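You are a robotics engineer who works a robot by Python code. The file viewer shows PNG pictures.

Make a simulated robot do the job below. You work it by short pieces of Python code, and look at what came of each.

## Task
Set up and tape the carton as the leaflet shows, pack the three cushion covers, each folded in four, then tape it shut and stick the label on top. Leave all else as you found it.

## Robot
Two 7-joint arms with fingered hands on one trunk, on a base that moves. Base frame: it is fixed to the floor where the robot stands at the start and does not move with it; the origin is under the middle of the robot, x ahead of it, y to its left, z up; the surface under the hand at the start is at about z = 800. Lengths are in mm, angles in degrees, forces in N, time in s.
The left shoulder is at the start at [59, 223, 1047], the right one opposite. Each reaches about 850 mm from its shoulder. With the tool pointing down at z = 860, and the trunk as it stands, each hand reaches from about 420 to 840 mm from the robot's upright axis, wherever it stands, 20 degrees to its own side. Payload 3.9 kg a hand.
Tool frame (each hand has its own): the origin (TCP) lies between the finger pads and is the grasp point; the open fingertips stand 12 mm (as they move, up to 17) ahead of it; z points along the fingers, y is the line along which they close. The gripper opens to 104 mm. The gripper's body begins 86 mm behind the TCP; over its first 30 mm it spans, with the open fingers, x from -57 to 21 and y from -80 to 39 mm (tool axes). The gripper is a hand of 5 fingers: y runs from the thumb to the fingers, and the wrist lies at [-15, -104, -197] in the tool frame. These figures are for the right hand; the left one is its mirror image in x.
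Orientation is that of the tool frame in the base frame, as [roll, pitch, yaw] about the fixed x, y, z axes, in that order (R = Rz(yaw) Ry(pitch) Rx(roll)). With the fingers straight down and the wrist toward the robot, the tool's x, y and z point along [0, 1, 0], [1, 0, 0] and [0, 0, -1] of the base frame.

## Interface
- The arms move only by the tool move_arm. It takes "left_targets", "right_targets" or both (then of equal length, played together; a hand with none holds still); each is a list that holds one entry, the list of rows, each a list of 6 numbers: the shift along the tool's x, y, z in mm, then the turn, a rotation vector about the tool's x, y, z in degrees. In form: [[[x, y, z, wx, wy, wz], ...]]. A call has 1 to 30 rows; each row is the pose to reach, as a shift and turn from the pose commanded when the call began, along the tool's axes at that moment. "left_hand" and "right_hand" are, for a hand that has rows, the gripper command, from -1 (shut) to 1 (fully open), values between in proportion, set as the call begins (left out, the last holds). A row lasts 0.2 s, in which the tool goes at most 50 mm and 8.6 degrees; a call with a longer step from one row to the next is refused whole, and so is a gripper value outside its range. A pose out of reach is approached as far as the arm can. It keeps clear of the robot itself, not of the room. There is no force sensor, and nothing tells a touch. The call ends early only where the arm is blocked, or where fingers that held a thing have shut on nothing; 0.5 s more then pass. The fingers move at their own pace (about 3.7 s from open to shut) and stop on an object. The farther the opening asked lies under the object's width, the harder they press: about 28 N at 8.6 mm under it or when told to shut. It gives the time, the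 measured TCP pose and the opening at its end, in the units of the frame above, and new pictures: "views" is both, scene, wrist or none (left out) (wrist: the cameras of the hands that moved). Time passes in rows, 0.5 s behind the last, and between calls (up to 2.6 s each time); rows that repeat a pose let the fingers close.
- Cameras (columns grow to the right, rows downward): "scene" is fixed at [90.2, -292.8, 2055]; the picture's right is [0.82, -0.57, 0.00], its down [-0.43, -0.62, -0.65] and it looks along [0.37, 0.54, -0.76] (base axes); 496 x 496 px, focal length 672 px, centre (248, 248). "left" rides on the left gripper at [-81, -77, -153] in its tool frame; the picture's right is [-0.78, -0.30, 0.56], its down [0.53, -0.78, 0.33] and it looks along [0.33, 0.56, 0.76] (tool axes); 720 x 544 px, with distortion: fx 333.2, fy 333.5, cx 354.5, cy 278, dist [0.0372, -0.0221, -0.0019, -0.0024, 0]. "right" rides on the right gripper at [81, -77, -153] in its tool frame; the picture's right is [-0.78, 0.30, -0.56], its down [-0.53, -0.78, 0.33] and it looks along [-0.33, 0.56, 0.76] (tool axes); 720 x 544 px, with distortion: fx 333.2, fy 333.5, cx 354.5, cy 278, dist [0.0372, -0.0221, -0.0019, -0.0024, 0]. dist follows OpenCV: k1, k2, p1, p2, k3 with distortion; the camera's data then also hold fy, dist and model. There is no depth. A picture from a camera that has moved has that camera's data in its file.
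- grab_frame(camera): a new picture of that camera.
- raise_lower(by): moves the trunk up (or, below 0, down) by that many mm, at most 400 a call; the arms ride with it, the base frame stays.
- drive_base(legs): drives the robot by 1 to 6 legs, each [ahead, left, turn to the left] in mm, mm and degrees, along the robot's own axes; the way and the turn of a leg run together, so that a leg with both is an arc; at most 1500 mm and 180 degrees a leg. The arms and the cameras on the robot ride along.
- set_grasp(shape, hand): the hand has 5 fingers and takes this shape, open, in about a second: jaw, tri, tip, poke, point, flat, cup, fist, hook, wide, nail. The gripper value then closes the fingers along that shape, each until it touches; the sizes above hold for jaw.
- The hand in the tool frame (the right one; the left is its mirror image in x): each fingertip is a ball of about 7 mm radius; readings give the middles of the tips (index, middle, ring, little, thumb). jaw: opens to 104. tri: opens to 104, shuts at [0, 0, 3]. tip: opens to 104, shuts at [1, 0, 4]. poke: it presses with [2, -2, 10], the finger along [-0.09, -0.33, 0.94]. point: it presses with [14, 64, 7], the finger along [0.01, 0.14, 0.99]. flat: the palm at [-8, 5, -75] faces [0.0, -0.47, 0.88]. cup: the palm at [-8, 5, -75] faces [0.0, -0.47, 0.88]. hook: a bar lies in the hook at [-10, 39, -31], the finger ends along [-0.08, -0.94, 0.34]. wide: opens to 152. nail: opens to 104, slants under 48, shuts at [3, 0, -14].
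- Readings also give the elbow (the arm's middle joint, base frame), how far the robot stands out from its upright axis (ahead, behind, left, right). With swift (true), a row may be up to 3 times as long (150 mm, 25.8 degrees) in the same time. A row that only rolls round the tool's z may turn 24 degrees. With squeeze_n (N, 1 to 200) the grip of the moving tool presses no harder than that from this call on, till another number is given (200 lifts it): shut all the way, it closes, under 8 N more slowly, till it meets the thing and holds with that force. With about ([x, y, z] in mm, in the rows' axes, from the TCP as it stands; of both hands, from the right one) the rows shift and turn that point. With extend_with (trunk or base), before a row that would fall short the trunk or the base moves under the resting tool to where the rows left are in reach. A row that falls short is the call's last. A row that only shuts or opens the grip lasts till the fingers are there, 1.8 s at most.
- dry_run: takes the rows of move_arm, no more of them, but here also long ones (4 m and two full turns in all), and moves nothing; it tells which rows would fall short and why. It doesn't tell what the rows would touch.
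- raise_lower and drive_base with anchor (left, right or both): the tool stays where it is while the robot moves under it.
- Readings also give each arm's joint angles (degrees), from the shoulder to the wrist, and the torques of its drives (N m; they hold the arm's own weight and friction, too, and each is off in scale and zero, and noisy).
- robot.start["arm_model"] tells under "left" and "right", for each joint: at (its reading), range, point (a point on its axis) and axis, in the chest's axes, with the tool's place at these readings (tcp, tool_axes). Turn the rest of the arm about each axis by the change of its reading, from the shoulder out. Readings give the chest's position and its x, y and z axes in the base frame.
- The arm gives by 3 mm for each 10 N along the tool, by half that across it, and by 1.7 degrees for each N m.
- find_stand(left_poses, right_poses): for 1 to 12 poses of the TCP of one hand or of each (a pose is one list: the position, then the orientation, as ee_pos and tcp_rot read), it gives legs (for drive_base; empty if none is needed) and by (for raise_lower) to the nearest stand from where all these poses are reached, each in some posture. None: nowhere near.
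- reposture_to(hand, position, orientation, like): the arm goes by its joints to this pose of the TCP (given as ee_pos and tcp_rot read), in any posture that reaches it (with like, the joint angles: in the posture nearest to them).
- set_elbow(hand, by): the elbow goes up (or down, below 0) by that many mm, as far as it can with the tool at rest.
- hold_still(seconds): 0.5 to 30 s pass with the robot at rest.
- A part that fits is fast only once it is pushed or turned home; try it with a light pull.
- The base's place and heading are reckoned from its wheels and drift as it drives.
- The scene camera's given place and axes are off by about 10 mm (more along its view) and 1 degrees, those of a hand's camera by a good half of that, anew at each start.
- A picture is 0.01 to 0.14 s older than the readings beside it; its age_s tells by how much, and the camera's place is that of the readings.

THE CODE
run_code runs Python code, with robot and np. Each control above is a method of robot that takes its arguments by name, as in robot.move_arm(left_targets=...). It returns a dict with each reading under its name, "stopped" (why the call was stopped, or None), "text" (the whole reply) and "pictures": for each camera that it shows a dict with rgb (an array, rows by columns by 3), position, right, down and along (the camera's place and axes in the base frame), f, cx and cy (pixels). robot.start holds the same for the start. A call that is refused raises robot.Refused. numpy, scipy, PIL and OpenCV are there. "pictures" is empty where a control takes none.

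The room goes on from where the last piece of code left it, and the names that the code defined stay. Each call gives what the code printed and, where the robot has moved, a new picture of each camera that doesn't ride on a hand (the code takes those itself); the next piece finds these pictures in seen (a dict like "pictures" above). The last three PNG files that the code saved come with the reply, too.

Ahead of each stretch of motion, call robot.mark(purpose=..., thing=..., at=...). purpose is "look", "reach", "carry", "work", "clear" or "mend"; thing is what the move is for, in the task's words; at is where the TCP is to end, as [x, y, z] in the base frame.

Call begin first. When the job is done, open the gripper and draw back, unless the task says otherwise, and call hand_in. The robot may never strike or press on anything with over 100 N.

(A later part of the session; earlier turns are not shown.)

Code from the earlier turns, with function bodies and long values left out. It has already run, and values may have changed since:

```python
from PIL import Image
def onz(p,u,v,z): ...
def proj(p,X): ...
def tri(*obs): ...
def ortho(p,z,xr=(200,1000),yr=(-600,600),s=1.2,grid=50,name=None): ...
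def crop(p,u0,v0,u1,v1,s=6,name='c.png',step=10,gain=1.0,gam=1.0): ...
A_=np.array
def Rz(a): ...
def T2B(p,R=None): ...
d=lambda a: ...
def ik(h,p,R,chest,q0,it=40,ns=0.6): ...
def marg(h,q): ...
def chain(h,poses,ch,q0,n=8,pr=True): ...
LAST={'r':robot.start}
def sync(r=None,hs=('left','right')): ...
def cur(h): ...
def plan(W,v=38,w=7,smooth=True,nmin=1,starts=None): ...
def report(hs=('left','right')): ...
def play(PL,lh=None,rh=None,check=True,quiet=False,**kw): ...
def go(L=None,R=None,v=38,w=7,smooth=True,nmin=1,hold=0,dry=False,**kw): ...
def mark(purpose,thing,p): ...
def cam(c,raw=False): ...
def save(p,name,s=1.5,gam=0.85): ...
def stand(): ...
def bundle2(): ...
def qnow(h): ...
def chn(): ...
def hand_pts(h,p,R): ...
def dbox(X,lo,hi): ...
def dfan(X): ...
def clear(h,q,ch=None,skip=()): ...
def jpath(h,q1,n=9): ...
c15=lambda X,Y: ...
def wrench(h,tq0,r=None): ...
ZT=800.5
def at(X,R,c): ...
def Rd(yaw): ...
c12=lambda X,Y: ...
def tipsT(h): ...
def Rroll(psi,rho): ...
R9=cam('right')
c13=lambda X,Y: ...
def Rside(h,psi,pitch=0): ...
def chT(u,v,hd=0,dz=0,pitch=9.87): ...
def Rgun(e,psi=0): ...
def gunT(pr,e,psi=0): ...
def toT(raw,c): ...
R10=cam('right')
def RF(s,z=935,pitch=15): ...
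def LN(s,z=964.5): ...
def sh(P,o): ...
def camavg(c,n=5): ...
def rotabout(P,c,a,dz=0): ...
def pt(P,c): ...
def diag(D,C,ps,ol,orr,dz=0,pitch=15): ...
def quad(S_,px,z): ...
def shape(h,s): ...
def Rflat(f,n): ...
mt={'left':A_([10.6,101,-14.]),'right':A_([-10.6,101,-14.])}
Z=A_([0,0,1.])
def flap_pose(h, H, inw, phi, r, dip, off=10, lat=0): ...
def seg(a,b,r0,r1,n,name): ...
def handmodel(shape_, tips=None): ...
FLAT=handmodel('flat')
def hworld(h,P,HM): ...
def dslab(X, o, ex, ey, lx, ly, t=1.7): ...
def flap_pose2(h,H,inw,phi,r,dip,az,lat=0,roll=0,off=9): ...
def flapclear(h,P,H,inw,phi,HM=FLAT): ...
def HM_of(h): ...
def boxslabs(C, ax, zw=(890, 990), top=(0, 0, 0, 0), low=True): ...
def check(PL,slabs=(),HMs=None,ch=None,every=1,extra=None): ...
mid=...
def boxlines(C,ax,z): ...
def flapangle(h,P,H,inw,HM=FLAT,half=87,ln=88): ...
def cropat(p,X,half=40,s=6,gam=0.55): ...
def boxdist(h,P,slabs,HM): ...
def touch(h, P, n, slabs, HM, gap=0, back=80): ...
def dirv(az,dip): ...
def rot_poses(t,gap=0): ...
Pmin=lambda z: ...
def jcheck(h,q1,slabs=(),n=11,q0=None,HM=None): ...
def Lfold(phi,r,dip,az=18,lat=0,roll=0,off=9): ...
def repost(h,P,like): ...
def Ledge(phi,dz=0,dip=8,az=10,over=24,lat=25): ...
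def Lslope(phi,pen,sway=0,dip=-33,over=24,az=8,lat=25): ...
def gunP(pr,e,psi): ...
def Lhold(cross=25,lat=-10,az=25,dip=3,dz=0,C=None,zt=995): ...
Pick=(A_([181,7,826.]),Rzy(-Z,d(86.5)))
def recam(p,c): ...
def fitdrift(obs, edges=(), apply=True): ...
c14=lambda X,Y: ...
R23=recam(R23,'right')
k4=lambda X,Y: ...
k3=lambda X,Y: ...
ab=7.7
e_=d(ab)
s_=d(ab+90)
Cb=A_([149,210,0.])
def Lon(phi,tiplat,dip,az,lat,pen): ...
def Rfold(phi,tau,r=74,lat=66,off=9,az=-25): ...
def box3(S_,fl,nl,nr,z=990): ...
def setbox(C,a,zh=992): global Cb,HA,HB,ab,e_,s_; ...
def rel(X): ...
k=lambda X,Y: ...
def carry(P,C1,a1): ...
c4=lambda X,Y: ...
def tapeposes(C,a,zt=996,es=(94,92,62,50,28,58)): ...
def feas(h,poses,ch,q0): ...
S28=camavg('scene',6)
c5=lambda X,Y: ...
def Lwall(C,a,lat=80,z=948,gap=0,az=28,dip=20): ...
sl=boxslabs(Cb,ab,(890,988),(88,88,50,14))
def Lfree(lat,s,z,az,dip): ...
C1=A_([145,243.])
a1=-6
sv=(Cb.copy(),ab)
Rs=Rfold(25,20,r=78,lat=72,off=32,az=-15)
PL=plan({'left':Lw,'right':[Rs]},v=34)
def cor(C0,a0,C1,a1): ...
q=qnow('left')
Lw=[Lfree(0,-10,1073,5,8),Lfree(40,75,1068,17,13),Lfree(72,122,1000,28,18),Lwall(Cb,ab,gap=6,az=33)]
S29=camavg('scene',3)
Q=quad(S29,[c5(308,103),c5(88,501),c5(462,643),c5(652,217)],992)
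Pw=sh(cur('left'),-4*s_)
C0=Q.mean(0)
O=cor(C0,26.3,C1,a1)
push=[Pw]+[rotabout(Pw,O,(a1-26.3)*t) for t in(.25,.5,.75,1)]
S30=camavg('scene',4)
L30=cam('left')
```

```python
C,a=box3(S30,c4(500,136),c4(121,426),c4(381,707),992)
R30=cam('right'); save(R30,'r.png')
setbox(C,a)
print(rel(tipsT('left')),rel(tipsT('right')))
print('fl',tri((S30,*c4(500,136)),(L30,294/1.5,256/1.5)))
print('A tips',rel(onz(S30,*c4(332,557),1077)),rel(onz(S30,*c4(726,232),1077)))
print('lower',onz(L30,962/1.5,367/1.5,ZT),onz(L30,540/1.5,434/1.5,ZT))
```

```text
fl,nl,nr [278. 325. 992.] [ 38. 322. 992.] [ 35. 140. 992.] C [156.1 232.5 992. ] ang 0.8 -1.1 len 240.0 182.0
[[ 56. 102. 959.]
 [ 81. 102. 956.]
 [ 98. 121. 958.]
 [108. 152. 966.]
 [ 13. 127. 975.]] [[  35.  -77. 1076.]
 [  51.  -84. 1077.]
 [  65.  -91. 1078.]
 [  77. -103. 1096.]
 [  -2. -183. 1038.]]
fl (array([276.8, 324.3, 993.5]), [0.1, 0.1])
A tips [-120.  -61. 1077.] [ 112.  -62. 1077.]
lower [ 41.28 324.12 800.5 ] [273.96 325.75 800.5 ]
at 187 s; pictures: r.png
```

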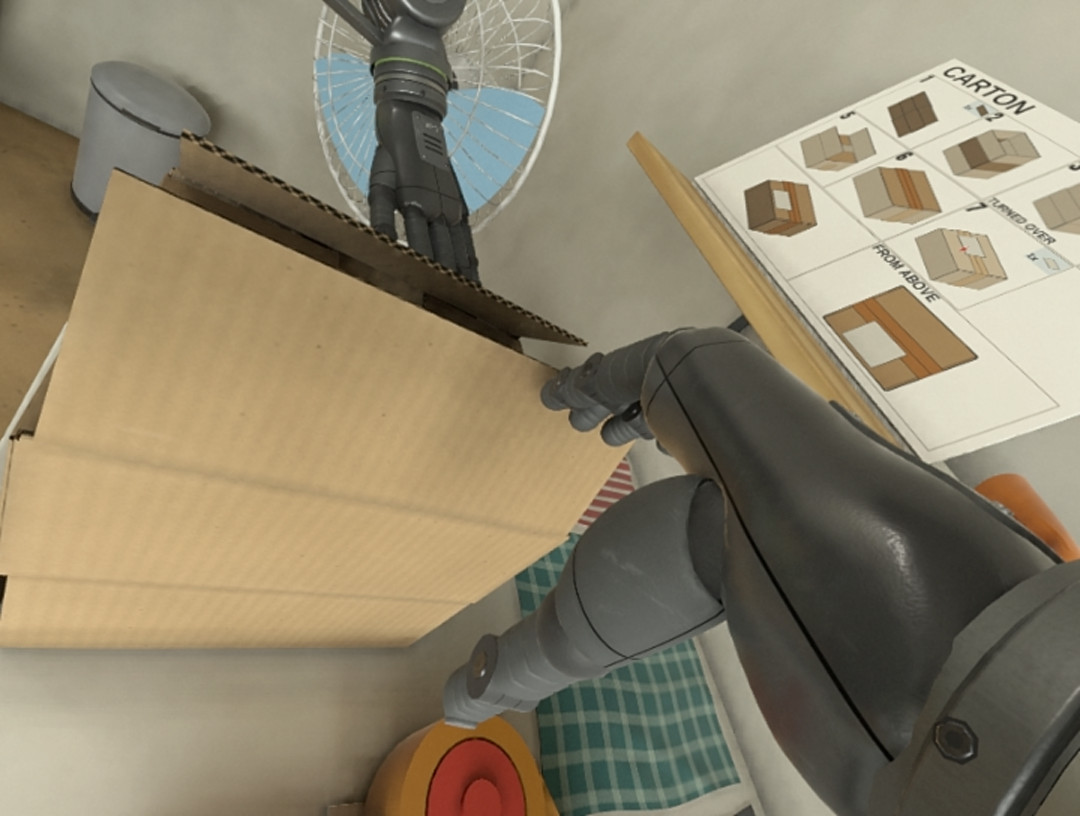

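```python
setbox([156.3,233],0.4)
arc=[Rfold(ph,20,r=r_,lat=72,off=o,az=-13) for ph,r_,o in((22,80,9),(35,77,7),(48,75,6),(60,73,5))]
check(plan({'right':arc}))
mark('work','long bottom flap',arc[-1][0])
go(R=arc,v=11)
report(['left'])
print(rel(tipsT('left')),rel(tipsT('right')))
S31=camavg('scene',3); crop(S31,150,260,370,460,4,'s.png',gam=0.8); R31=cam('right'); save(R31,'r.png')
```

```text
right n 3 ikerr 0 marg 30 q [ 84.   7. -70.  42. 115. -58. -56.] {}
R p [ 205.6  151.5 1017.3] dp [ 0.2 -0.8  1.4] dr [ 0.7 -0.2  0.1] w 104.0 q [ 84.   8. -72.  42. 118. -57. -58.] tq [15.2 -0.8  4.5  2.5  0.4  0.7 -0.1]
L p [180.1 422.6 920.6] dp [-0.2  0.5  0.3] dr [-0.4  0.   0.1] w 96.0 q [ 67.  42. -48.  48. 102. -76. -69.] tq [16.8  2.2  5.2  3.4  1.2  0.1 -0.1]
[[ 56. 103. 959.]
 [ 81. 103. 955.]
 [ 97. 122. 959.]
 [107. 152. 966.]
 [ 11. 127. 976.]] [[  56.  -26. 1036.]
 [  72.  -30. 1034.]
 [  88.  -34. 1038.]
 [ 101.  -45. 1056.]
 [  36. -136.  995.]]
at 189 s; pictures: scene, s.png, r.png
```

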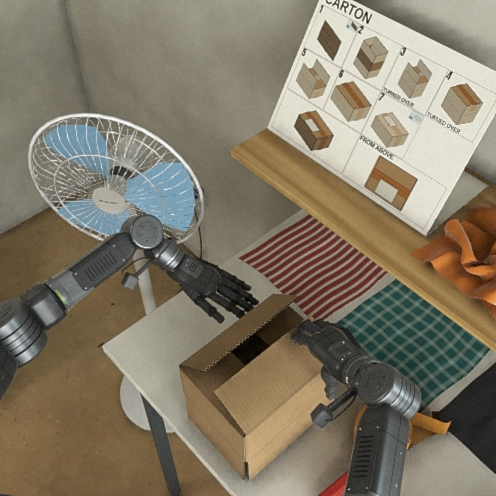

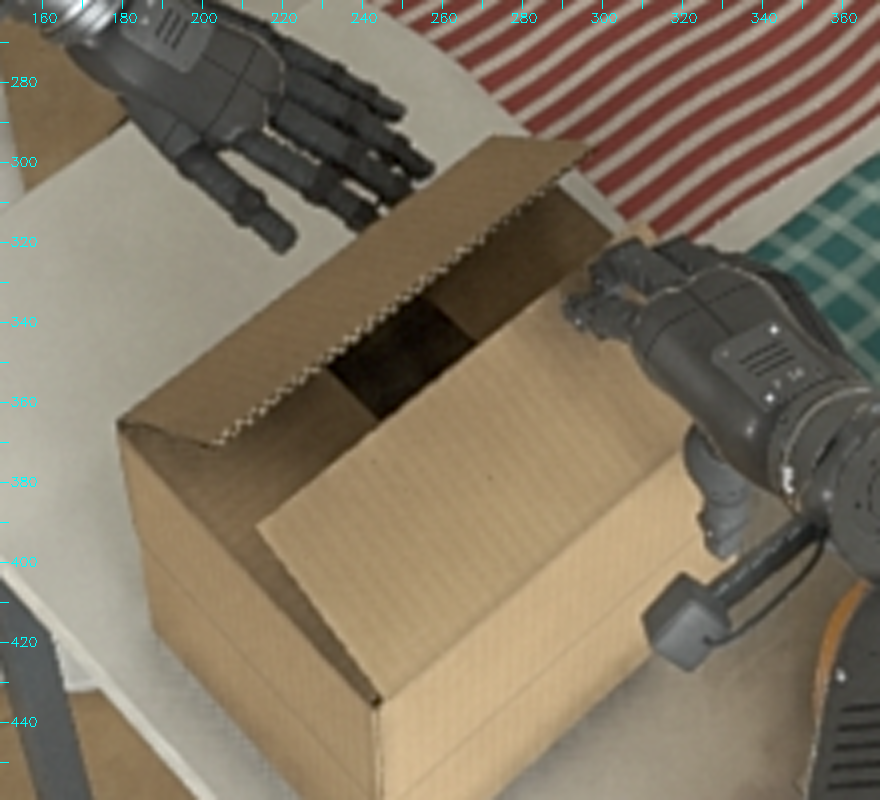

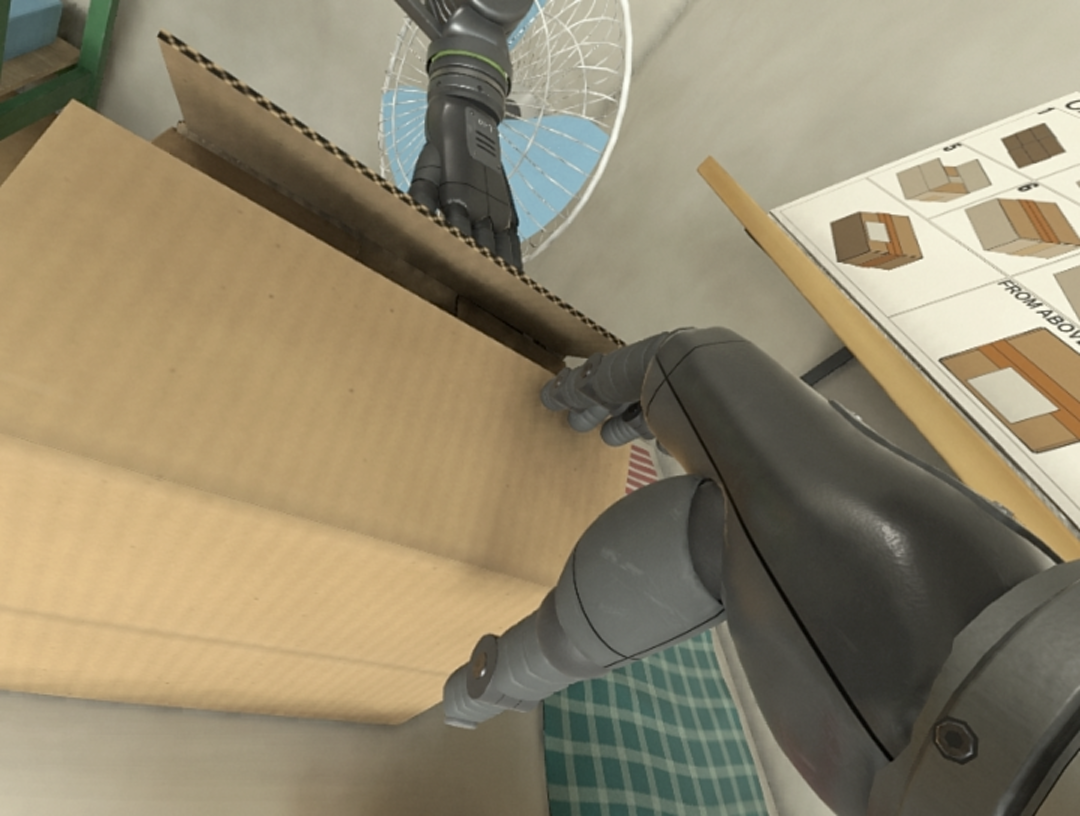

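```python
arc=[Rfold(ph,20,r=r_,lat=72,off=o,az=-13) for ph,r_,o in((75,71,5),(90,69,4))]
mark('work','long bottom flap',arc[-1][0])
go(R=arc,v=11)
print(rel(tipsT('left')),rel(tipsT('right')))
S32=camavg('scene',3); crop(S32,150,260,370,460,4,'s.png',gam=0.8); R32=cam('right'); save(R32,'r.png')
```

```text
R p [205.7 160.5 981.4] dp [ 0.3 -0.1  2.3] dr [ 0.7 -0.4 -0. ] w 104.0 q [ 81.   6. -72.  40. 117. -55. -61.] tq [14.2 -0.6  3.7  2.8  0.2  0.3 -0.1]
[[ 56. 103. 959.]
 [ 81. 103. 955.]
 [ 97. 122. 958.]
 [106. 153. 966.]
 [ 11. 127. 975.]] [[  56.  -17. 1000.]
 [  73.  -19. 1001.]
 [  88.  -26. 1002.]
 [ 101.  -37. 1020.]
 [  37. -127.  959.]]
at 190 s; pictures: scene, s.png, r.png
```

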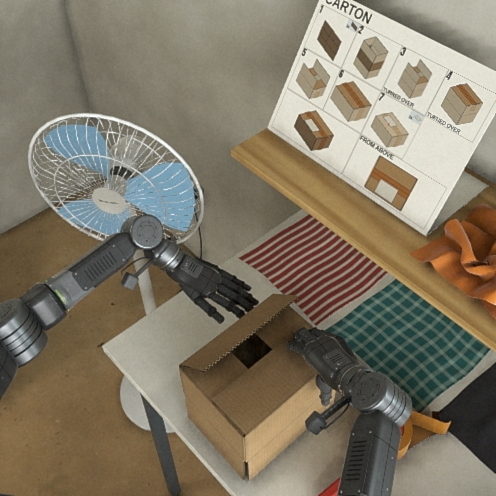

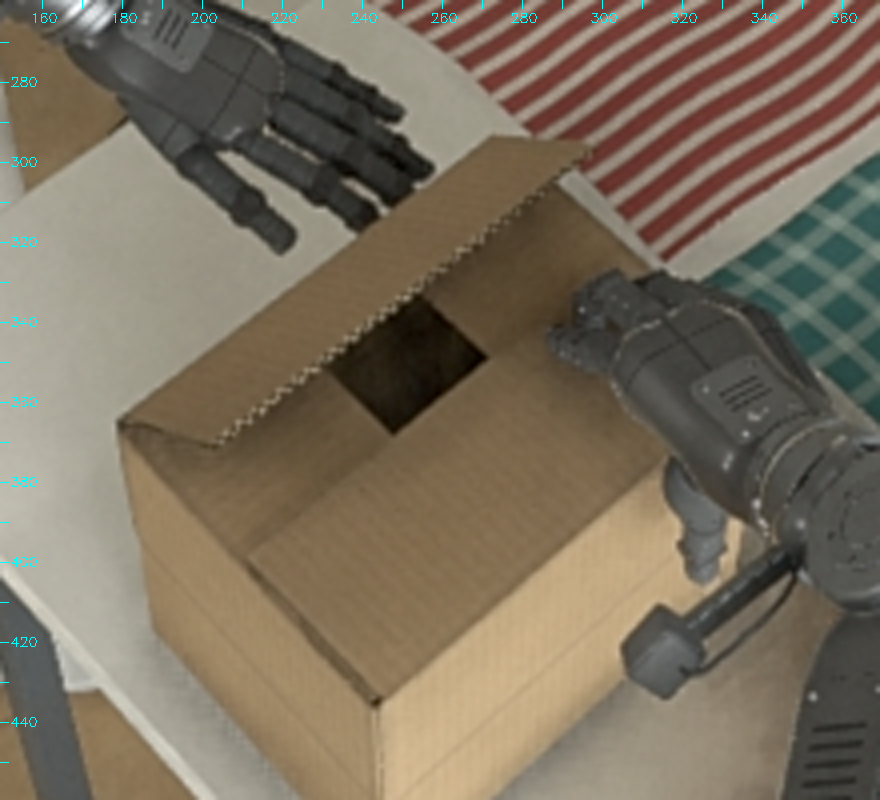

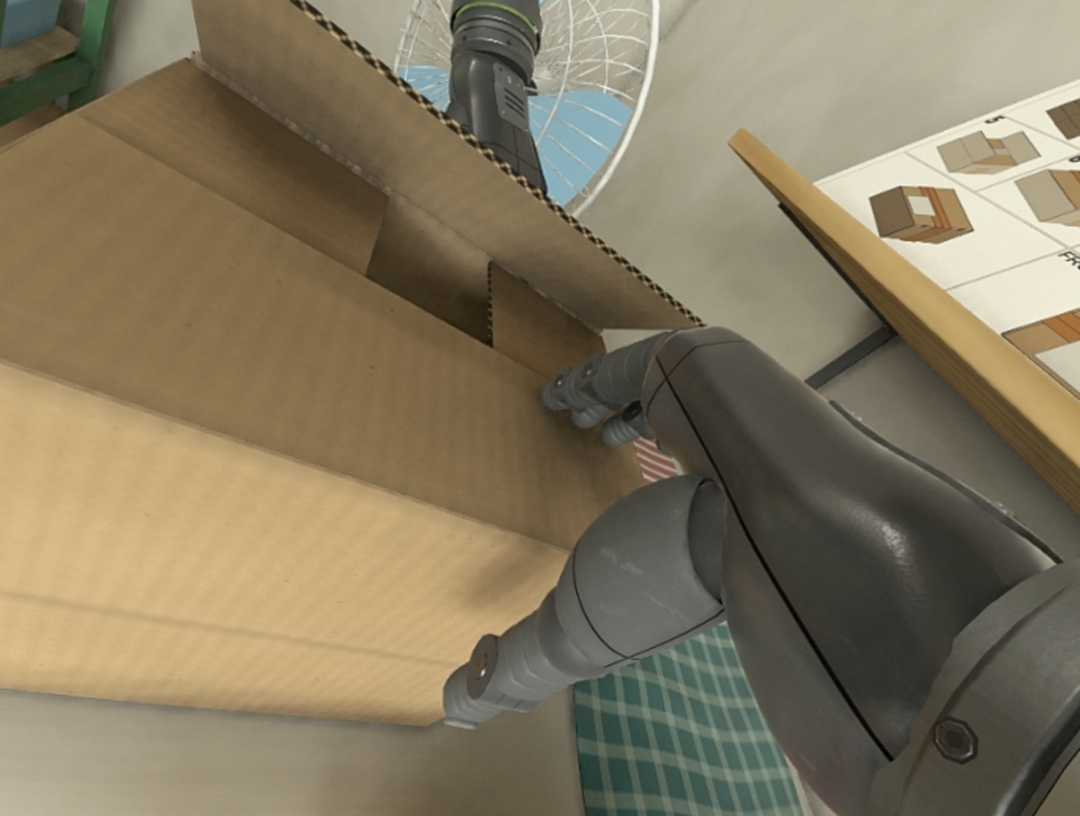

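```python
pics={k_:v for k_,v in globals().items() if isinstance(v,dict) and 'rgb' in v and 'position' in v}
for k_,p in pics.items():
    X=A_([300,0,830.]); D=X-p['position']; 
    if D@p['along']>0.5*np.linalg.norm(D) and np.linalg.norm(D)<700:
        print(k_,p['position'].round(),proj(p,X)[0].round(),round(np.linalg.norm(D)))
print(list(pics.keys()))
```

```text
p [  -9.  135. 1207.] [506. 268.] 506
R_ [ 353.  153. 1112.] [276. 586.] 325
Rf [ 356.  152. 1113.] [275. 597.] 326
R2 [ -80.  486. 1113.] [548. 316.] 679
R3 [162. 433. 981.] [673. 552.] 479
R4 [ 31. 459. 975.] [590. 238.] 552
R5 [ 133.  349. 1004.] [626. 282.] 424
R6 [ -16.  378. 1002.] [569. 100.] 522
L7 [-190.  412.  731.] [641. 315.] 648
R8 [  55.  -66. 1188.] [407. 296.] 439
R9 [  56.  -65. 1187.] [408. 296.] 438
R10 [ 151.  -55. 1095.] [553. 341.] 309
R11 [ 108.   38. 1053.] [780. 240.] 297
L11 [  58.  589. 1046.] [411. 367.] 672
R12 [ 105.   72. 1052.] [836. 220.] 304
L12 [  18.  518. 1047.] [439. 442.] 629
R15 [  64.   80. 1052.] [692. 186.] 334
L15 [ -16.  511. 1047.] [468. 504.] 639
R16 [ 108.  295. 1194.] [586. 285.] 507
L16 [ 158.  373. 1195.] [ 416. -146.] 541
R17 [  -9.  135. 1207.] [506. 268.] 506
L17 [ 108.  541. 1205.] [549. 149.] 686
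R18 [   1.   95. 1102.] [616. -81.] 415
L18 [ -28.  520. 1078.] [369.  89.] 663
R19 [  68.  267. 1290.] [380. 399.] 580
R20 [  65.  296. 1122.] [469. 369.] 478
L20 [ -23.  436. 1189.] [336. 150.] 650
R21 [  70.  262. 1153.] [434. 362.] 475
L21 [ 33. 411. 995.] [437. 394.] 517
R22 [  71.  255. 1153.] [430. 360.] 471
R23 [  28.  -14. 1270.] [255. 243.] 518
L23 [ 35. 400. 978.] [429. 389.] 502
R24 [ -57.   31. 1136.] [442. 682.] 471
L24 [ -12.  419. 1005.] [423. 322.] 551
L25 [  12.  446. 1052.] [377. 196.] 575
R25 [ -56.  117. 1133.] [463. 640.] 482
L26 [  21.  352. 1052.] [373. 230.] 501
R26 [ -39.   20. 1133.] [415. 534.] 455
L27 [ -49.  406. 1109.] [369. 241.] 604
R27 [  20.   43. 1172.] [365. 599.] 444
L28 [ -49.  406. 1109.] [369. 241.] 604
R28 [  26.   90. 1102.] [430. 674.] 396
L30 [  66.  471. 1057.] [368.  83.] 573
R30 [  57.   16. 1180.] [323. 580.] 426
R31 [ 100.   48. 1136.] [308. 715.] 369
R32 [  99.   56. 1100.] [341. 740.] 341
['p', 'S', 'L', 'R_', 'Sf', 'Lf', 'Rf', 'S2', 'L2', 'R2', 'R3', 'L3', 'S4', 'R4', 'L4', 'R5', 'R6', 'L6', 'L7', 'R8', 'R9', 'L9', 'S9', 'R10', 'L10', 'S10', 'R11', 'L11', 'S11', 'S12', 'R12', 'L12', 'S13', 'S14', 'S15', 'R15', 'L15', 'R16', 'L16', 'S17', 'R17', 'L17', 'S18', 'R18', 'L18', 'R19', 'S19', 'L19', 'R20', 'L20', 'S20', 'S21', 'R21', 'L21', 'R22', 'S23', 'R23', 'L23', 'S24', 'R24', 'L24', 'S25', 'L25', 'R25', 'S26', 'L26', 'R26', 'S27', 'L27', 'R27', 'S28', 'L28', 'R28', 'S29', 'S30', 'L30', 'R30', 'S31', 'R31', 'S32', 'R32']
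at 190 s; pictures: none, as the robot has not moved
```

```python
a=ortho(R9,855,(60,430),(-90,110),s=2.6,grid=50); b=ortho(R23,855,(60,430),(-90,110),s=2.6,grid=50)
Image.fromarray(np.hstack([a,b])).save('g1.png')
save(R10,'g2.png',2); save(R9,'g3.png',2)
```

```text
at 190 s; pictures: g1.png, g2.png, g3.png
```

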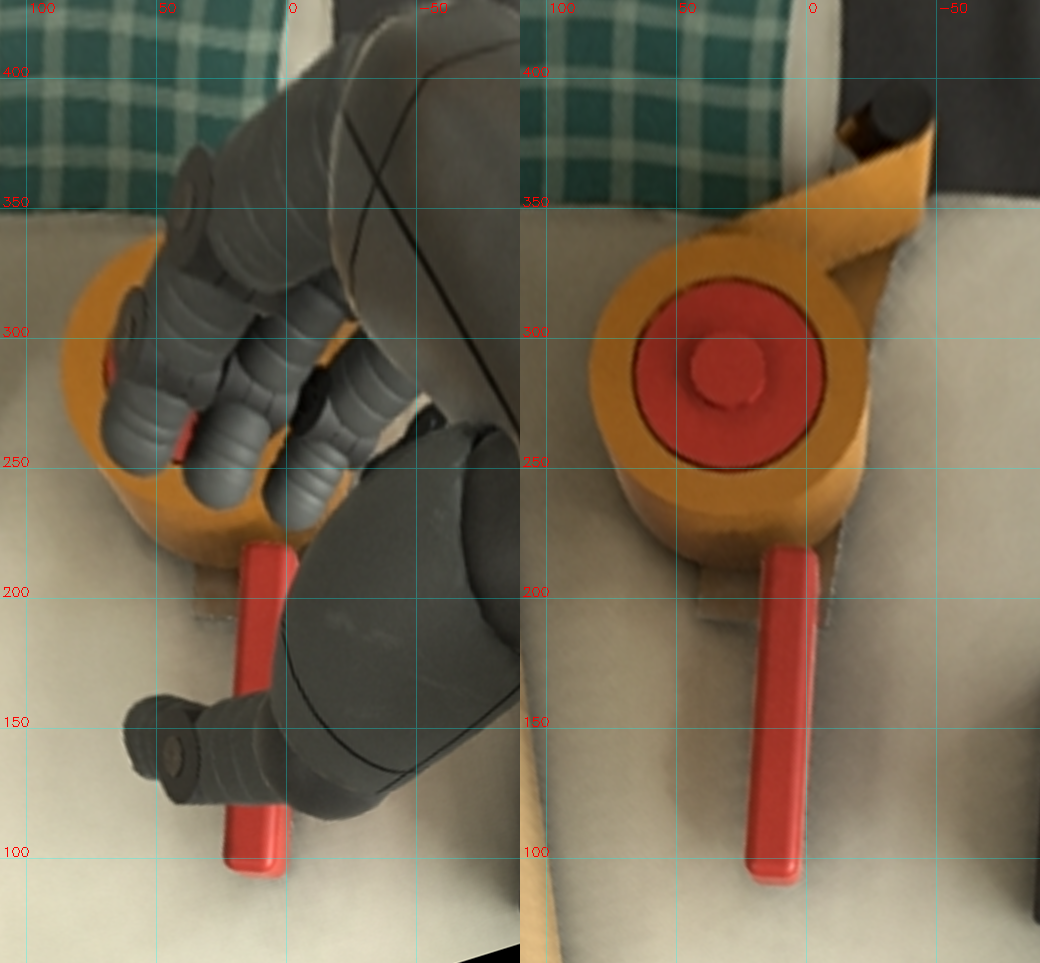

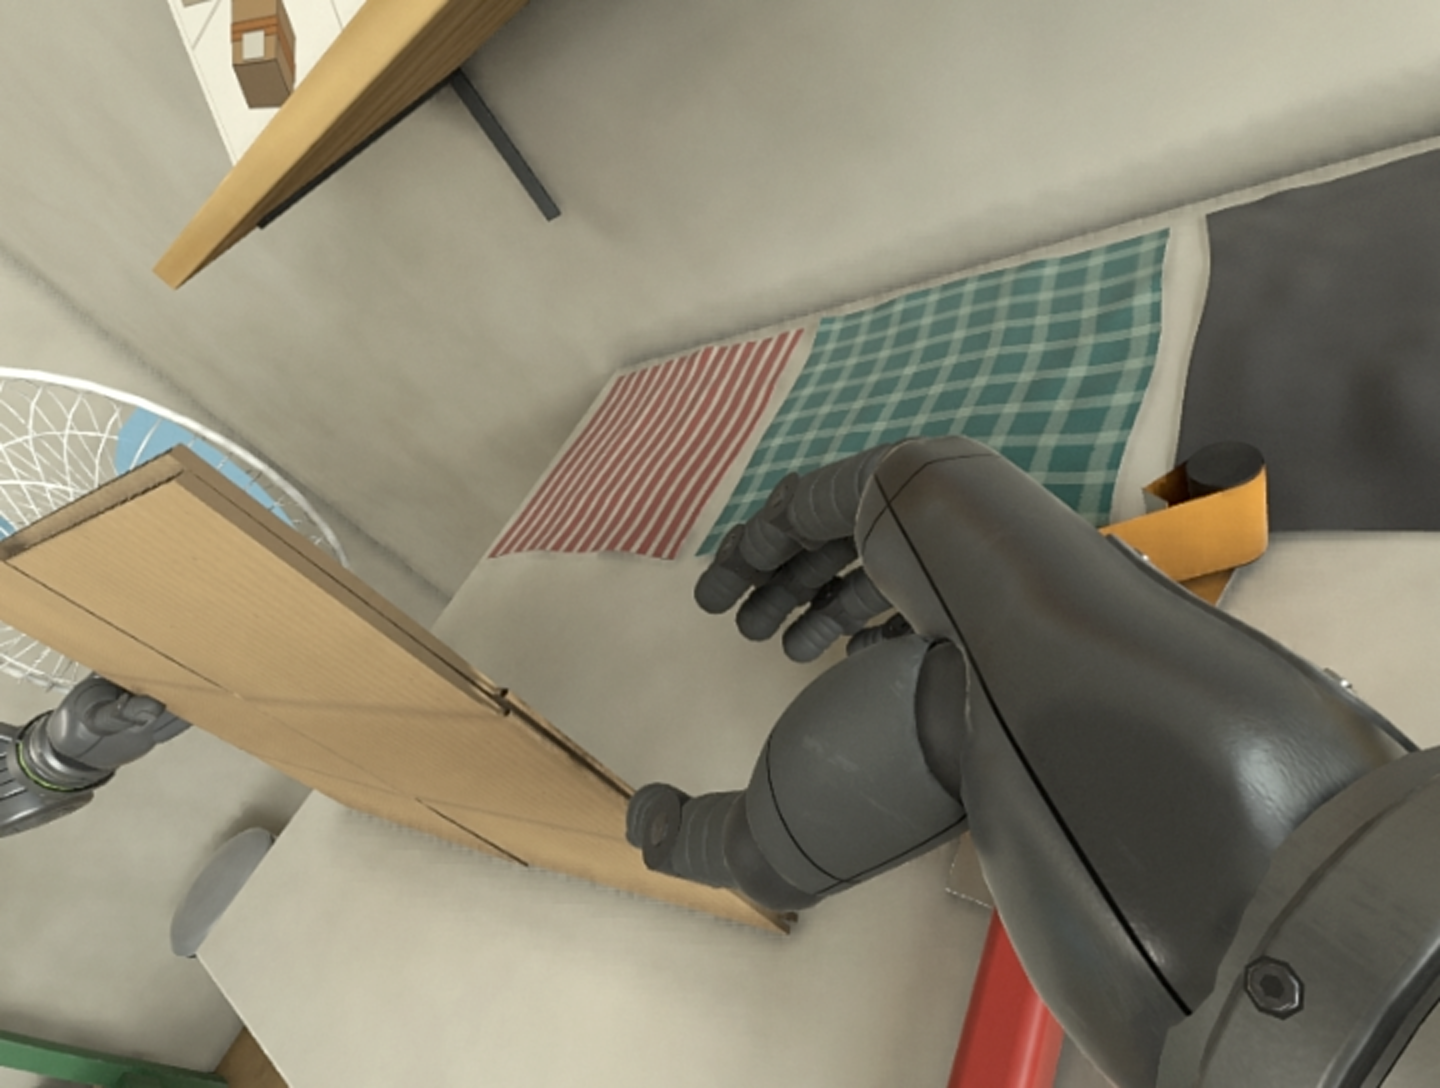

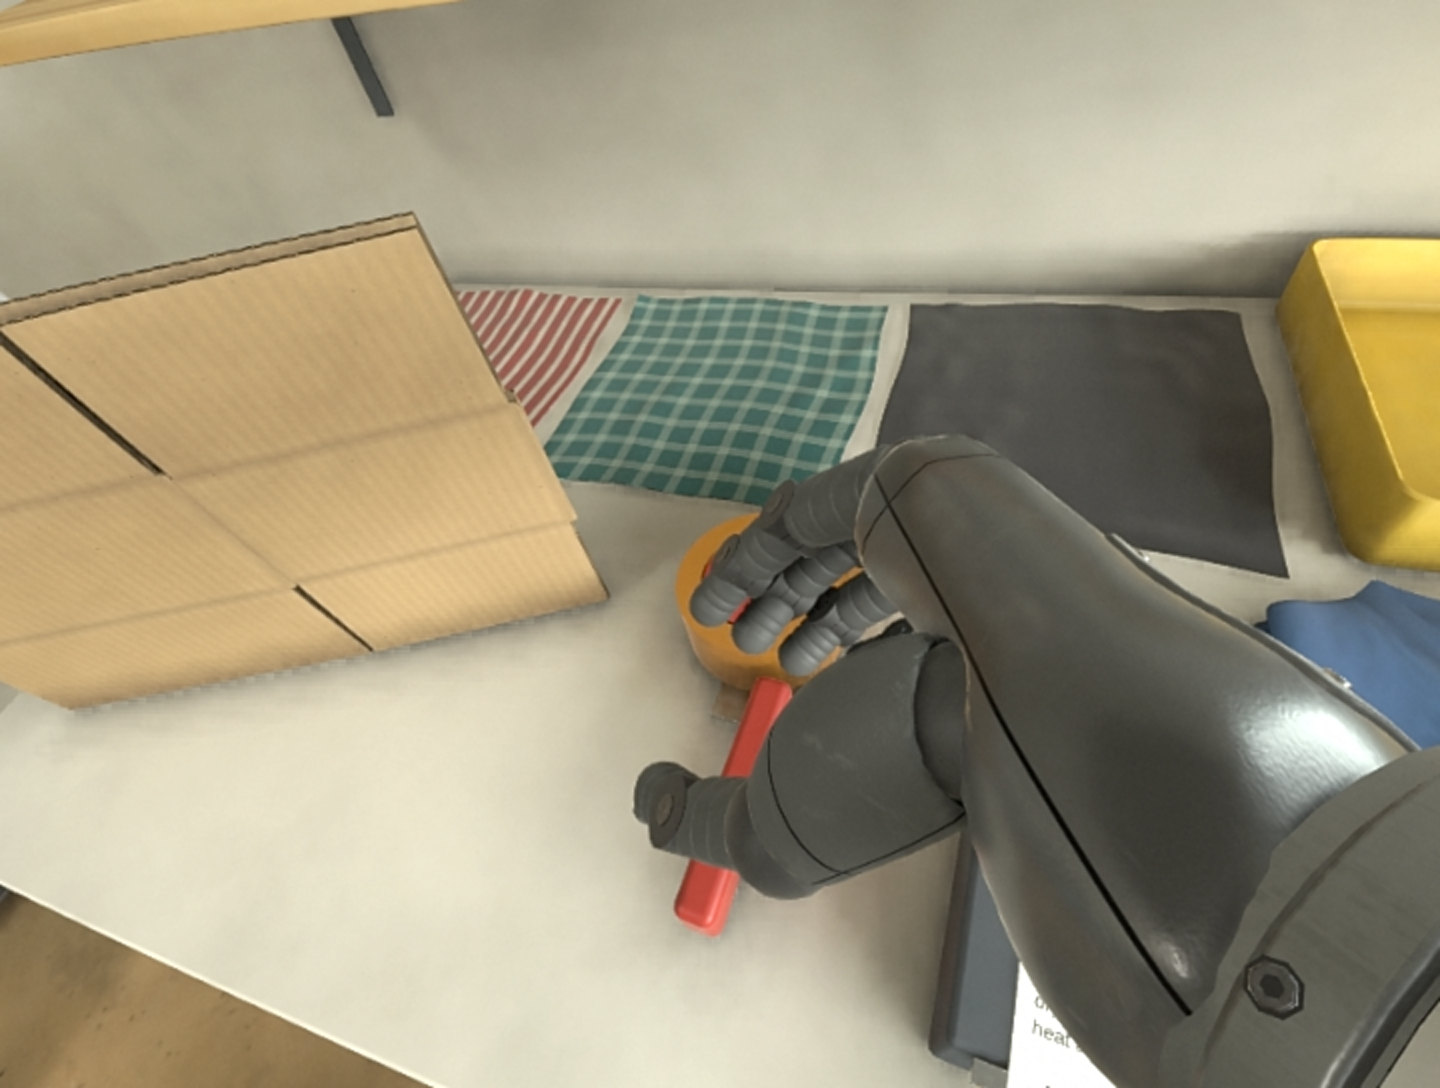

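```python
ftL=A_(LAST['r']['left_fingertips']); tL=ftL[:2].mean(0); print(ftL,mt['left'])
def Lt(lat,s,z,az=33,dip=4): return at(Cb+lat*e_+s*s_+z*Z,Rflat(dirv(ab-90+az,dip),-Z),tL)
Lw=[Lt(58,118,1000,33,17),Lt(20,80,1066,33,10),Lt(-26,6,1070,33,5),Lt(-30,-5,1056,33,4)]
arc=[Lt(-30,-28+89*(1-np.sin(np.radians(ph))),z0+89*np.cos(np.radians(ph)),33,dp_) for ph,z0,dp_ in((62,999,4),(76,998,3.5),(90,997,3))]
slB=boxslabs(Cb,ab,(890,988),(90,90,48,90))
PL=plan({'left':Lw},v=32); check(PL,slB)
print([round(boxdist('left',P,slB,FLAT)[0]) for P in PL['left']])
print(rel(arc[-1][0]+ftL@arc[-1][1].T))
a=hworld('right',cur('right'),HM_of('right'))
print([round((np.linalg.norm(a[:,None]-hworld('left',P,FLAT)[None],axis=2)-HM_of('right')[2][:,None]-FLAT[2][None]).min()) for P in PL['left']+arc])
```

```text
[[-11.2  96.4 -24.9]
 [ 11.3 106.5 -18.7]
 [ 33.7  97.6 -24.1]
 [ 56.   75.7 -35.2]
 [-40.6  57.4 -46.7]] [ 10.6 101.  -14. ]
left n 9 ikerr 0 marg 41 q [ 48.  60. -40. 102. 102. -48. -34.] {'box': (-2, 'fing', 8)}
[12, 21, 31, 40, 35, 21, 5, 2, -2]
[[ -43.  -29.  998.]
 [ -17.  -27.  996.]
 [  -4.   -6.  997.]
 [   1.   27.  998.]
 [ -92.   -8. 1001.]]
[115, 120, 119, 112, 97, 81, 70, 64, 61, 53, 49, 49]
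at 190 s; pictures: none, as the robot has not moved
```

```python
PL=plan({'left':Lw[:3]},v=32); PL['left']+=plan({'left':[Lw[3]]+arc},v=13,starts={'left':Lw[2]})['left']
mark('work','long bottom flap',arc[-1][0])
play(PL); report(['right'])
print(rel(tipsT('left')),rel(tipsT('right')))
S33=camavg('scene',4); crop(S33,150,260,370,460,4,'s.png',gam=0.8); R33=cam('right'); save(R33,'r.png'); L33=cam('left'); save(L33,'l.png')
```

```text
L p [ 80.7 273.5 936.8] dp [-0.3 -0.2  2.6] dr [-0.3  0.1 -0. ] w 96.0 q [ 44.  57. -46. 101. 100. -40. -38.] tq [ 9.1  6.8  5.6  1.7  0.   0.2 -0. ]
R p [205.4 162.  983.2] dp [0.  1.4 4.1] dr [ 0.7 -0.3 -0.1] w 101.1 q [ 81.   6. -72.  40. 117. -55. -61.] tq [13.2  0.1  2.1  0.5 -0.3 -0.5 -0.2]
[[ -43.  -29. 1001.]
 [ -18.  -27. 1001.]
 [  -6.   -7. 1000.]
 [   1.   27. 1001.]
 [ -92.   -8. 1004.]] [[  55.  -19.  998.]
 [  72.  -20. 1000.]
 [  88.  -24. 1004.]
 [ 101.  -35. 1021.]
 [  36. -125.  961.]]
at 194 s; pictures: scene, s.png, r.png, l.png
```

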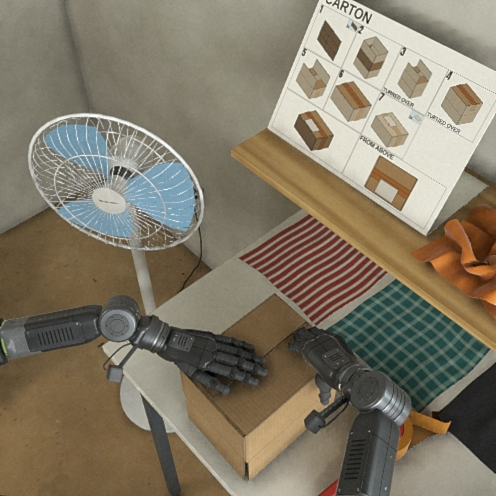

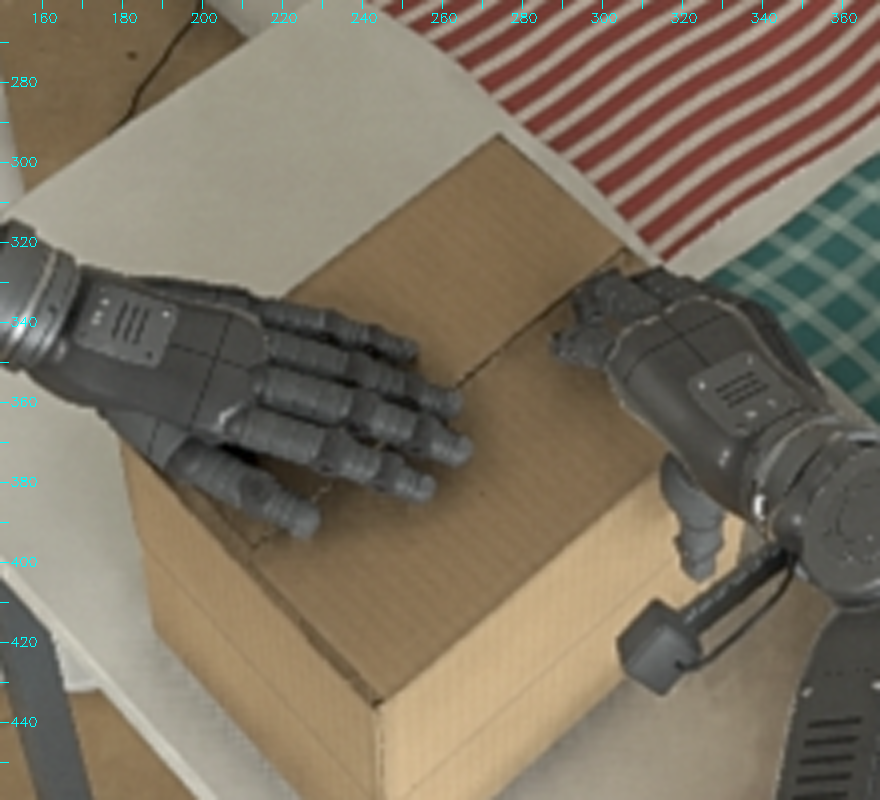

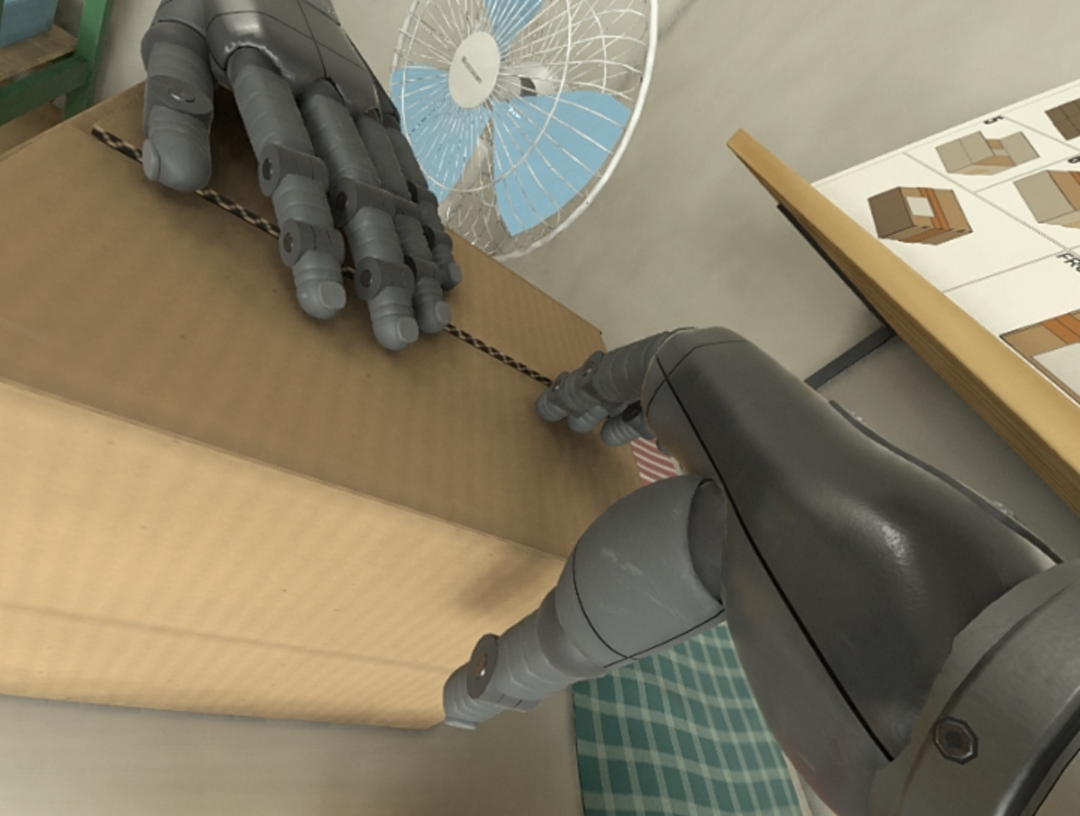

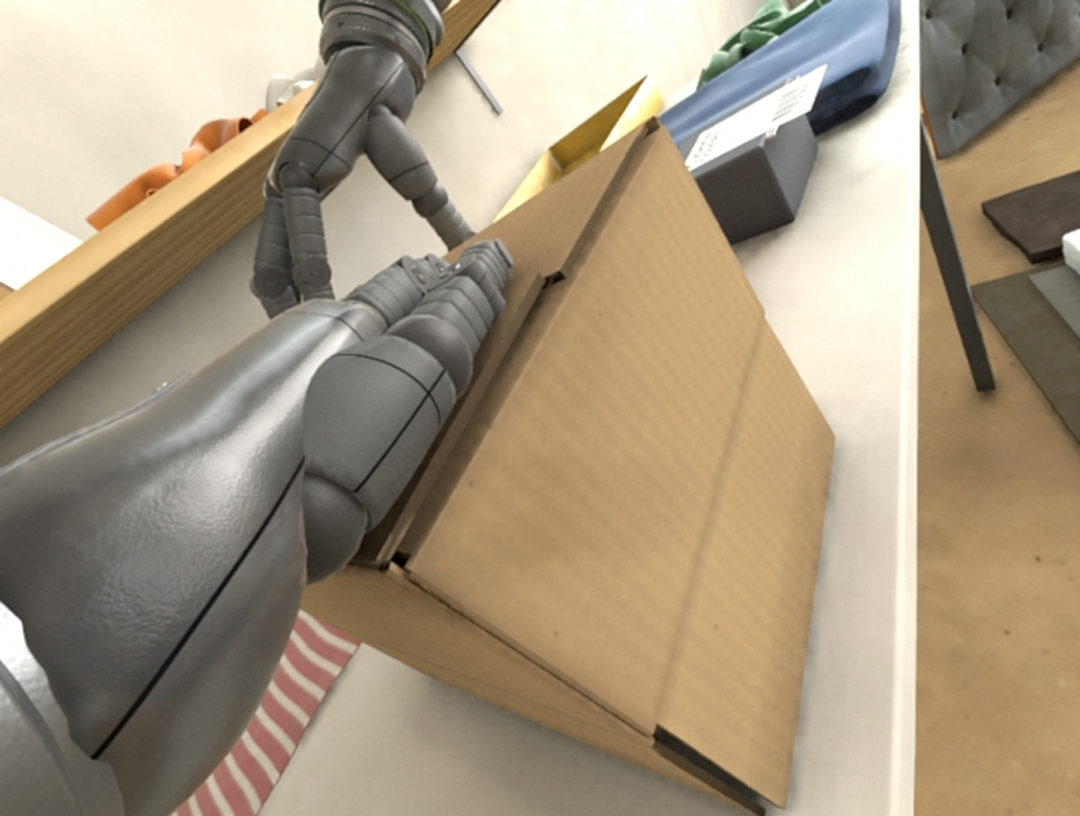

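```python
C,a=box3(S33,c4(500,134),c4(121,426),c4(381,707),992)
ch0=chn(); (su,sv),sh0=stand(); print(su,sv,sh0,ch0)
def chmove(du,dv,dh,dz=0):
    # chest after a base move given in T
    b0=T2B([su,sv,0]); b0[2]=0; b1=T2B([su+du,sv+dv,0]); b1[2]=0
    return [b1+Rz(dh)@(ch0[0]-b0)+dz*Z,Rz(dh)@ch0[1]]
def tapeposes(C,a,zt=995,es=(90,82,62,50,30,58)):
    e=d(a); C=A_([C[0],C[1],0.])
    pr=[C+132*e+(zt-50)*Z,C+132*e+zt*Z,C+120*e+(zt+12)*Z,C-120*e+(zt+12)*Z,C-132*e+(zt-50)*Z,C-132*e+(zt-50)*Z]
    return [gunP(p,e_i,a) for p,e_i in zip(pr,es)]
TP=[T2B(*P) for P in tapeposes(Cb,ab)]
res=[]
for du in (0,25,50):
  for dv in (0,50,100):
    for dh in (0,12):
        ch=chmove(du,dv,dh)
        q,e0=ik('right',*T2B(*Pick),ch,qnow('right'),60); mp=marg('right',q)
        q1,e1=ik('right',*TP[0],ch,[80,4,-69,47,57,-9,104],60)
        _,w,m=chain('right',TP[1:],ch,q1,n=4,pr=False)
        ql,el=ik('left',*T2B(*cur('left')),ch,qnow('left'),40)
        print(du,dv,dh,'pick',round(e0),round(mp),'P1',round(e1),q1.round(),'stroke',round(w),round(m),'left',round(el),round(marg('left',ql)))
```

```text
fl,nl,nr [279. 326. 992.] [ 38. 322. 992.] [ 35. 140. 992.] C [156.6 233.  992. ] ang 1.0 -1.1 len 241.0 182.0
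-424.6 90.9 -0.3 (array([-124.1,   31.4, 1183.4]), array([[ 0.99, -0.13,  0.03],
       [ 0.13,  0.99,  0.01],
       [-0.03, -0.  ,  1.  ]]))
0 0 0 pick 0 27 P1 38 [ 100.   -8. -138.   29.   73.   30.  152.] stroke 0 14 left 0 44
0 0 12 pick 0 54 P1 0 [  99.   13. -124.   43.   69.   24.  138.] stroke 0 10 left 0 55
0 50 0 pick 0 28 P1 9 [  89.  -11. -147.    2.   62.   42.  172.] stroke 224 0 left 0 41
0 50 12 pick 0 52 P1 0 [ 100.   21. -123.   49.   66.   26.  138.] stroke 0 5 left 0 52
0 100 0 pick 0 25 P1 0 [  94.   -2. -139.   16.   60.   42.  164.] stroke 0 10 left 0 40
0 100 12 pick 0 49 P1 0 [ 102.   27. -126.   53.   64.   29.  140.] stroke 0 1 left 0 51
25 0 0 pick 0 41 P1 0 [  96.   -8. -134.   24.   65.   31.  154.] stroke 0 14 left 0 38
25 0 12 pick 0 55 P1 0 [  97.   20. -113.   55.   72.   17.  124.] stroke 0 6 left 0 49
25 50 0 pick 0 44 P1 0 [  99.    1. -130.   35.   66.   31.  148.] stroke 0 9 left 0 35
25 50 12 pick 0 53 P1 0 [  98.   27. -113.   60.   66.   18.  128.] stroke 0 0 left 0 46
25 100 0 pick 0 43 P1 0 [ 100.    8. -130.   41.   64.   34.  148.] stroke 0 5 left 0 34
25 100 12 pick 0 50 P1 0 [ 101.   32. -119.   63.   65.   23.  131.] stroke 12 0 left 0 45
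50 0 0 pick 0 46 P1 0 [  99.    1. -122.   43.   71.   23.  136.] stroke 0 10 left 0 33
50 0 12 pick 0 57 P1 0 [ 91.  25. -98.  65.  76.   8. 107.] stroke 0 2 left 0 43
50 50 0 pick 0 51 P1 0 [ 100.    8. -122.   50.   69.   25.  135.] stroke 0 5 left 0 30
50 50 12 pick 0 54 P1 0 [  98.   31. -110.   69.   79.   15.  112.] stroke 13 0 left 0 40
50 100 0 pick 0 49 P1 0 [ 101.   15. -123.   54.   66.   28.  138.] stroke 0 1 left 0 28
50 100 12 pick 0 51 P1 0 [  99.   38. -112.   72.   67.   17.  123.] stroke 27 0 left 0 39
at 194 s; pictures: none, as the robot has not moved
```

```python
setbox([156.6,233],0.3)
TP=[T2B(*P) for P in tapeposes(Cb,ab)]
for du,dv,dh,dz in ((25,0,0,0),(30,0,0,0),(15,0,5,0),(10,0,7,0),(0,0,9,0),(20,-30,5,0),(10,-40,10,0),(30,-40,4,0),(30,0,0,30),(15,0,5,30),(15,0,5,-40)):
    ch=chmove(du,dv,dh,dz)
    q1,e1=ik('right',*TP[0],ch,[80,4,-69,47,57,-9,104],60)
    q=q1; o=[]
    for P in TP[1:]:
        q,w,m=chain('right',[P],ch,q,n=4,pr=False); o.append((round(w),round(m),round(q[1]),round(q[3])))
    print(du,dv,dh,dz,'P1',round(e1),q1.round(),o)
```

```text
25 0 0 0 P1 0 [  96.   -8. -134.   24.   65.   31.  154.] [(0, 19, 3, 45), (0, 31, 15, 72), (0, 14, 1, 130), (0, 15, 20, 123), (0, 17, 2, 127)]
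30 0 0 0 P1 0 [  97.   -6. -131.   30.   67.   29.  149.] [(0, 20, 4, 48), (0, 32, 15, 73), (0, 13, 0, 131), (0, 14, 21, 124), (0, 16, 1, 128)]
15 0 5 0 P1 0 [  98.    1. -129.   34.   68.   27.  146.] [(0, 23, 11, 50), (0, 38, 21, 75), (0, 12, 3, 132), (0, 13, 22, 125), (0, 15, 3, 129)]
10 0 7 0 P1 0 [  98.    5. -128.   36.   68.   27.  144.] [(0, 24, 13, 52), (0, 41, 23, 76), (0, 12, 4, 132), (0, 12, 22, 125), (0, 15, 4, 129)]
0 0 9 0 P1 0 [  98.    6. -129.   35.   68.   27.  145.] [(0, 24, 15, 51), (0, 42, 25, 75), (0, 12, 36, 132), (0, 12, 34, 125), (0, 15, 36, 129)]
20 -30 5 0 P1 0 [  97.   -3. -129.   30.   68.   26.  146.] [(0, 23, 7, 48), (0, 34, 16, 73), (0, 15, -2, 129), (0, 16, 16, 122), (0, 18, -1, 126)]
10 -40 10 0 P1 0 [  98.    4. -125.   36.   70.   23.  140.] [(0, 27, 13, 51), (0, 40, 18, 75), (0, 15, -2, 129), (0, 15, 15, 122), (0, 18, -1, 126)]
30 -40 4 0 P1 0 [  97.   -4. -127.   32.   70.   24.  143.] [(0, 22, 5, 49), (0, 32, 12, 73), (0, 16, -5, 128), (0, 16, 14, 121), (0, 19, -3, 125)]
30 0 0 30 P1 0 [  93.   -7. -130.   27.   66.   30.  148.] [(0, 20, 4, 47), (0, 31, 15, 72), (0, 15, 3, 129), (0, 16, 23, 119), (0, 19, 3, 125)]
15 0 5 30 P1 0 [  94.    1. -128.   31.   67.   29.  143.] [(0, 25, 11, 50), (0, 38, 21, 74), (0, 14, 32, 130), (0, 15, 30, 120), (0, 18, 32, 126)]
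15 0 5 -40 P1 0 [ 102.    2. -131.   35.   66.   26.  151.] [(0, 21, 10, 50), (0, 38, 20, 75), (0, 11, 3, 133), (0, 10, 19, 129), (0, 12, 4, 131)]
at 194 s; pictures: none, as the robot has not moved
```

```python
Pr=cur('right')
hov=sh(Pick,85*Z)
Rw=[sh(Pr,28*Z-8*s_),mid('right',hov,55*Z,0.62),hov]
Lp=sh(cur('left'),-2.5*Z)
slC=boxslabs(Cb,ab,(890,988),(90,90,90,90))
PL=plan({'right':Rw},v=36); check(PL,slC)
PL['left']=[Lp]*len(PL['right'])
mark('reach','tape gun',hov[0])
play(PL,rh=0.2)
print(rel(tipsT('left')))
R34=camavg('right',3); save(R34,'r.png'); L34=cam('left'); save(L34,'l.png')
```

```text
right n 8 ikerr 0 marg 28 q [ 80.  15. -75.  41. 108. -73. -68.] {'table': (99, 'fing', 7), 'gun': (48, 'fing', 7), 'disp': (39, 'thumb', 7), 'box': (8, 'fing', 0)}
R p [180.5   6.1 911.4] dp [-0.5 -0.9  0.4] dr [ 0.2 -0.1 -0. ] w 62.0 q [ 81.  17. -79.  43. 112. -71. -68.] tq [17.1  0.4  6.   1.2  0.6  0.5 -0. ]
L p [ 81.3 272.8 936.9] dp [ 0.3 -0.9  5.2] dr [-0.9 -0.3 -0. ] w 0.0 q [ 43.  57. -45. 101. 101. -40. -39.] tq [ 8.   7.   3.6  0.8 -0.6 -0.5 -0.1]
[[ -43.  -31. 1000.]
 [ -19.  -27. 1002.]
 [  -6.   -5. 1001.]
 [  -1.   27. 1001.]
 [ -93.   -7. 1003.]]
at 196 s; pictures: scene, r.png, l.png
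```

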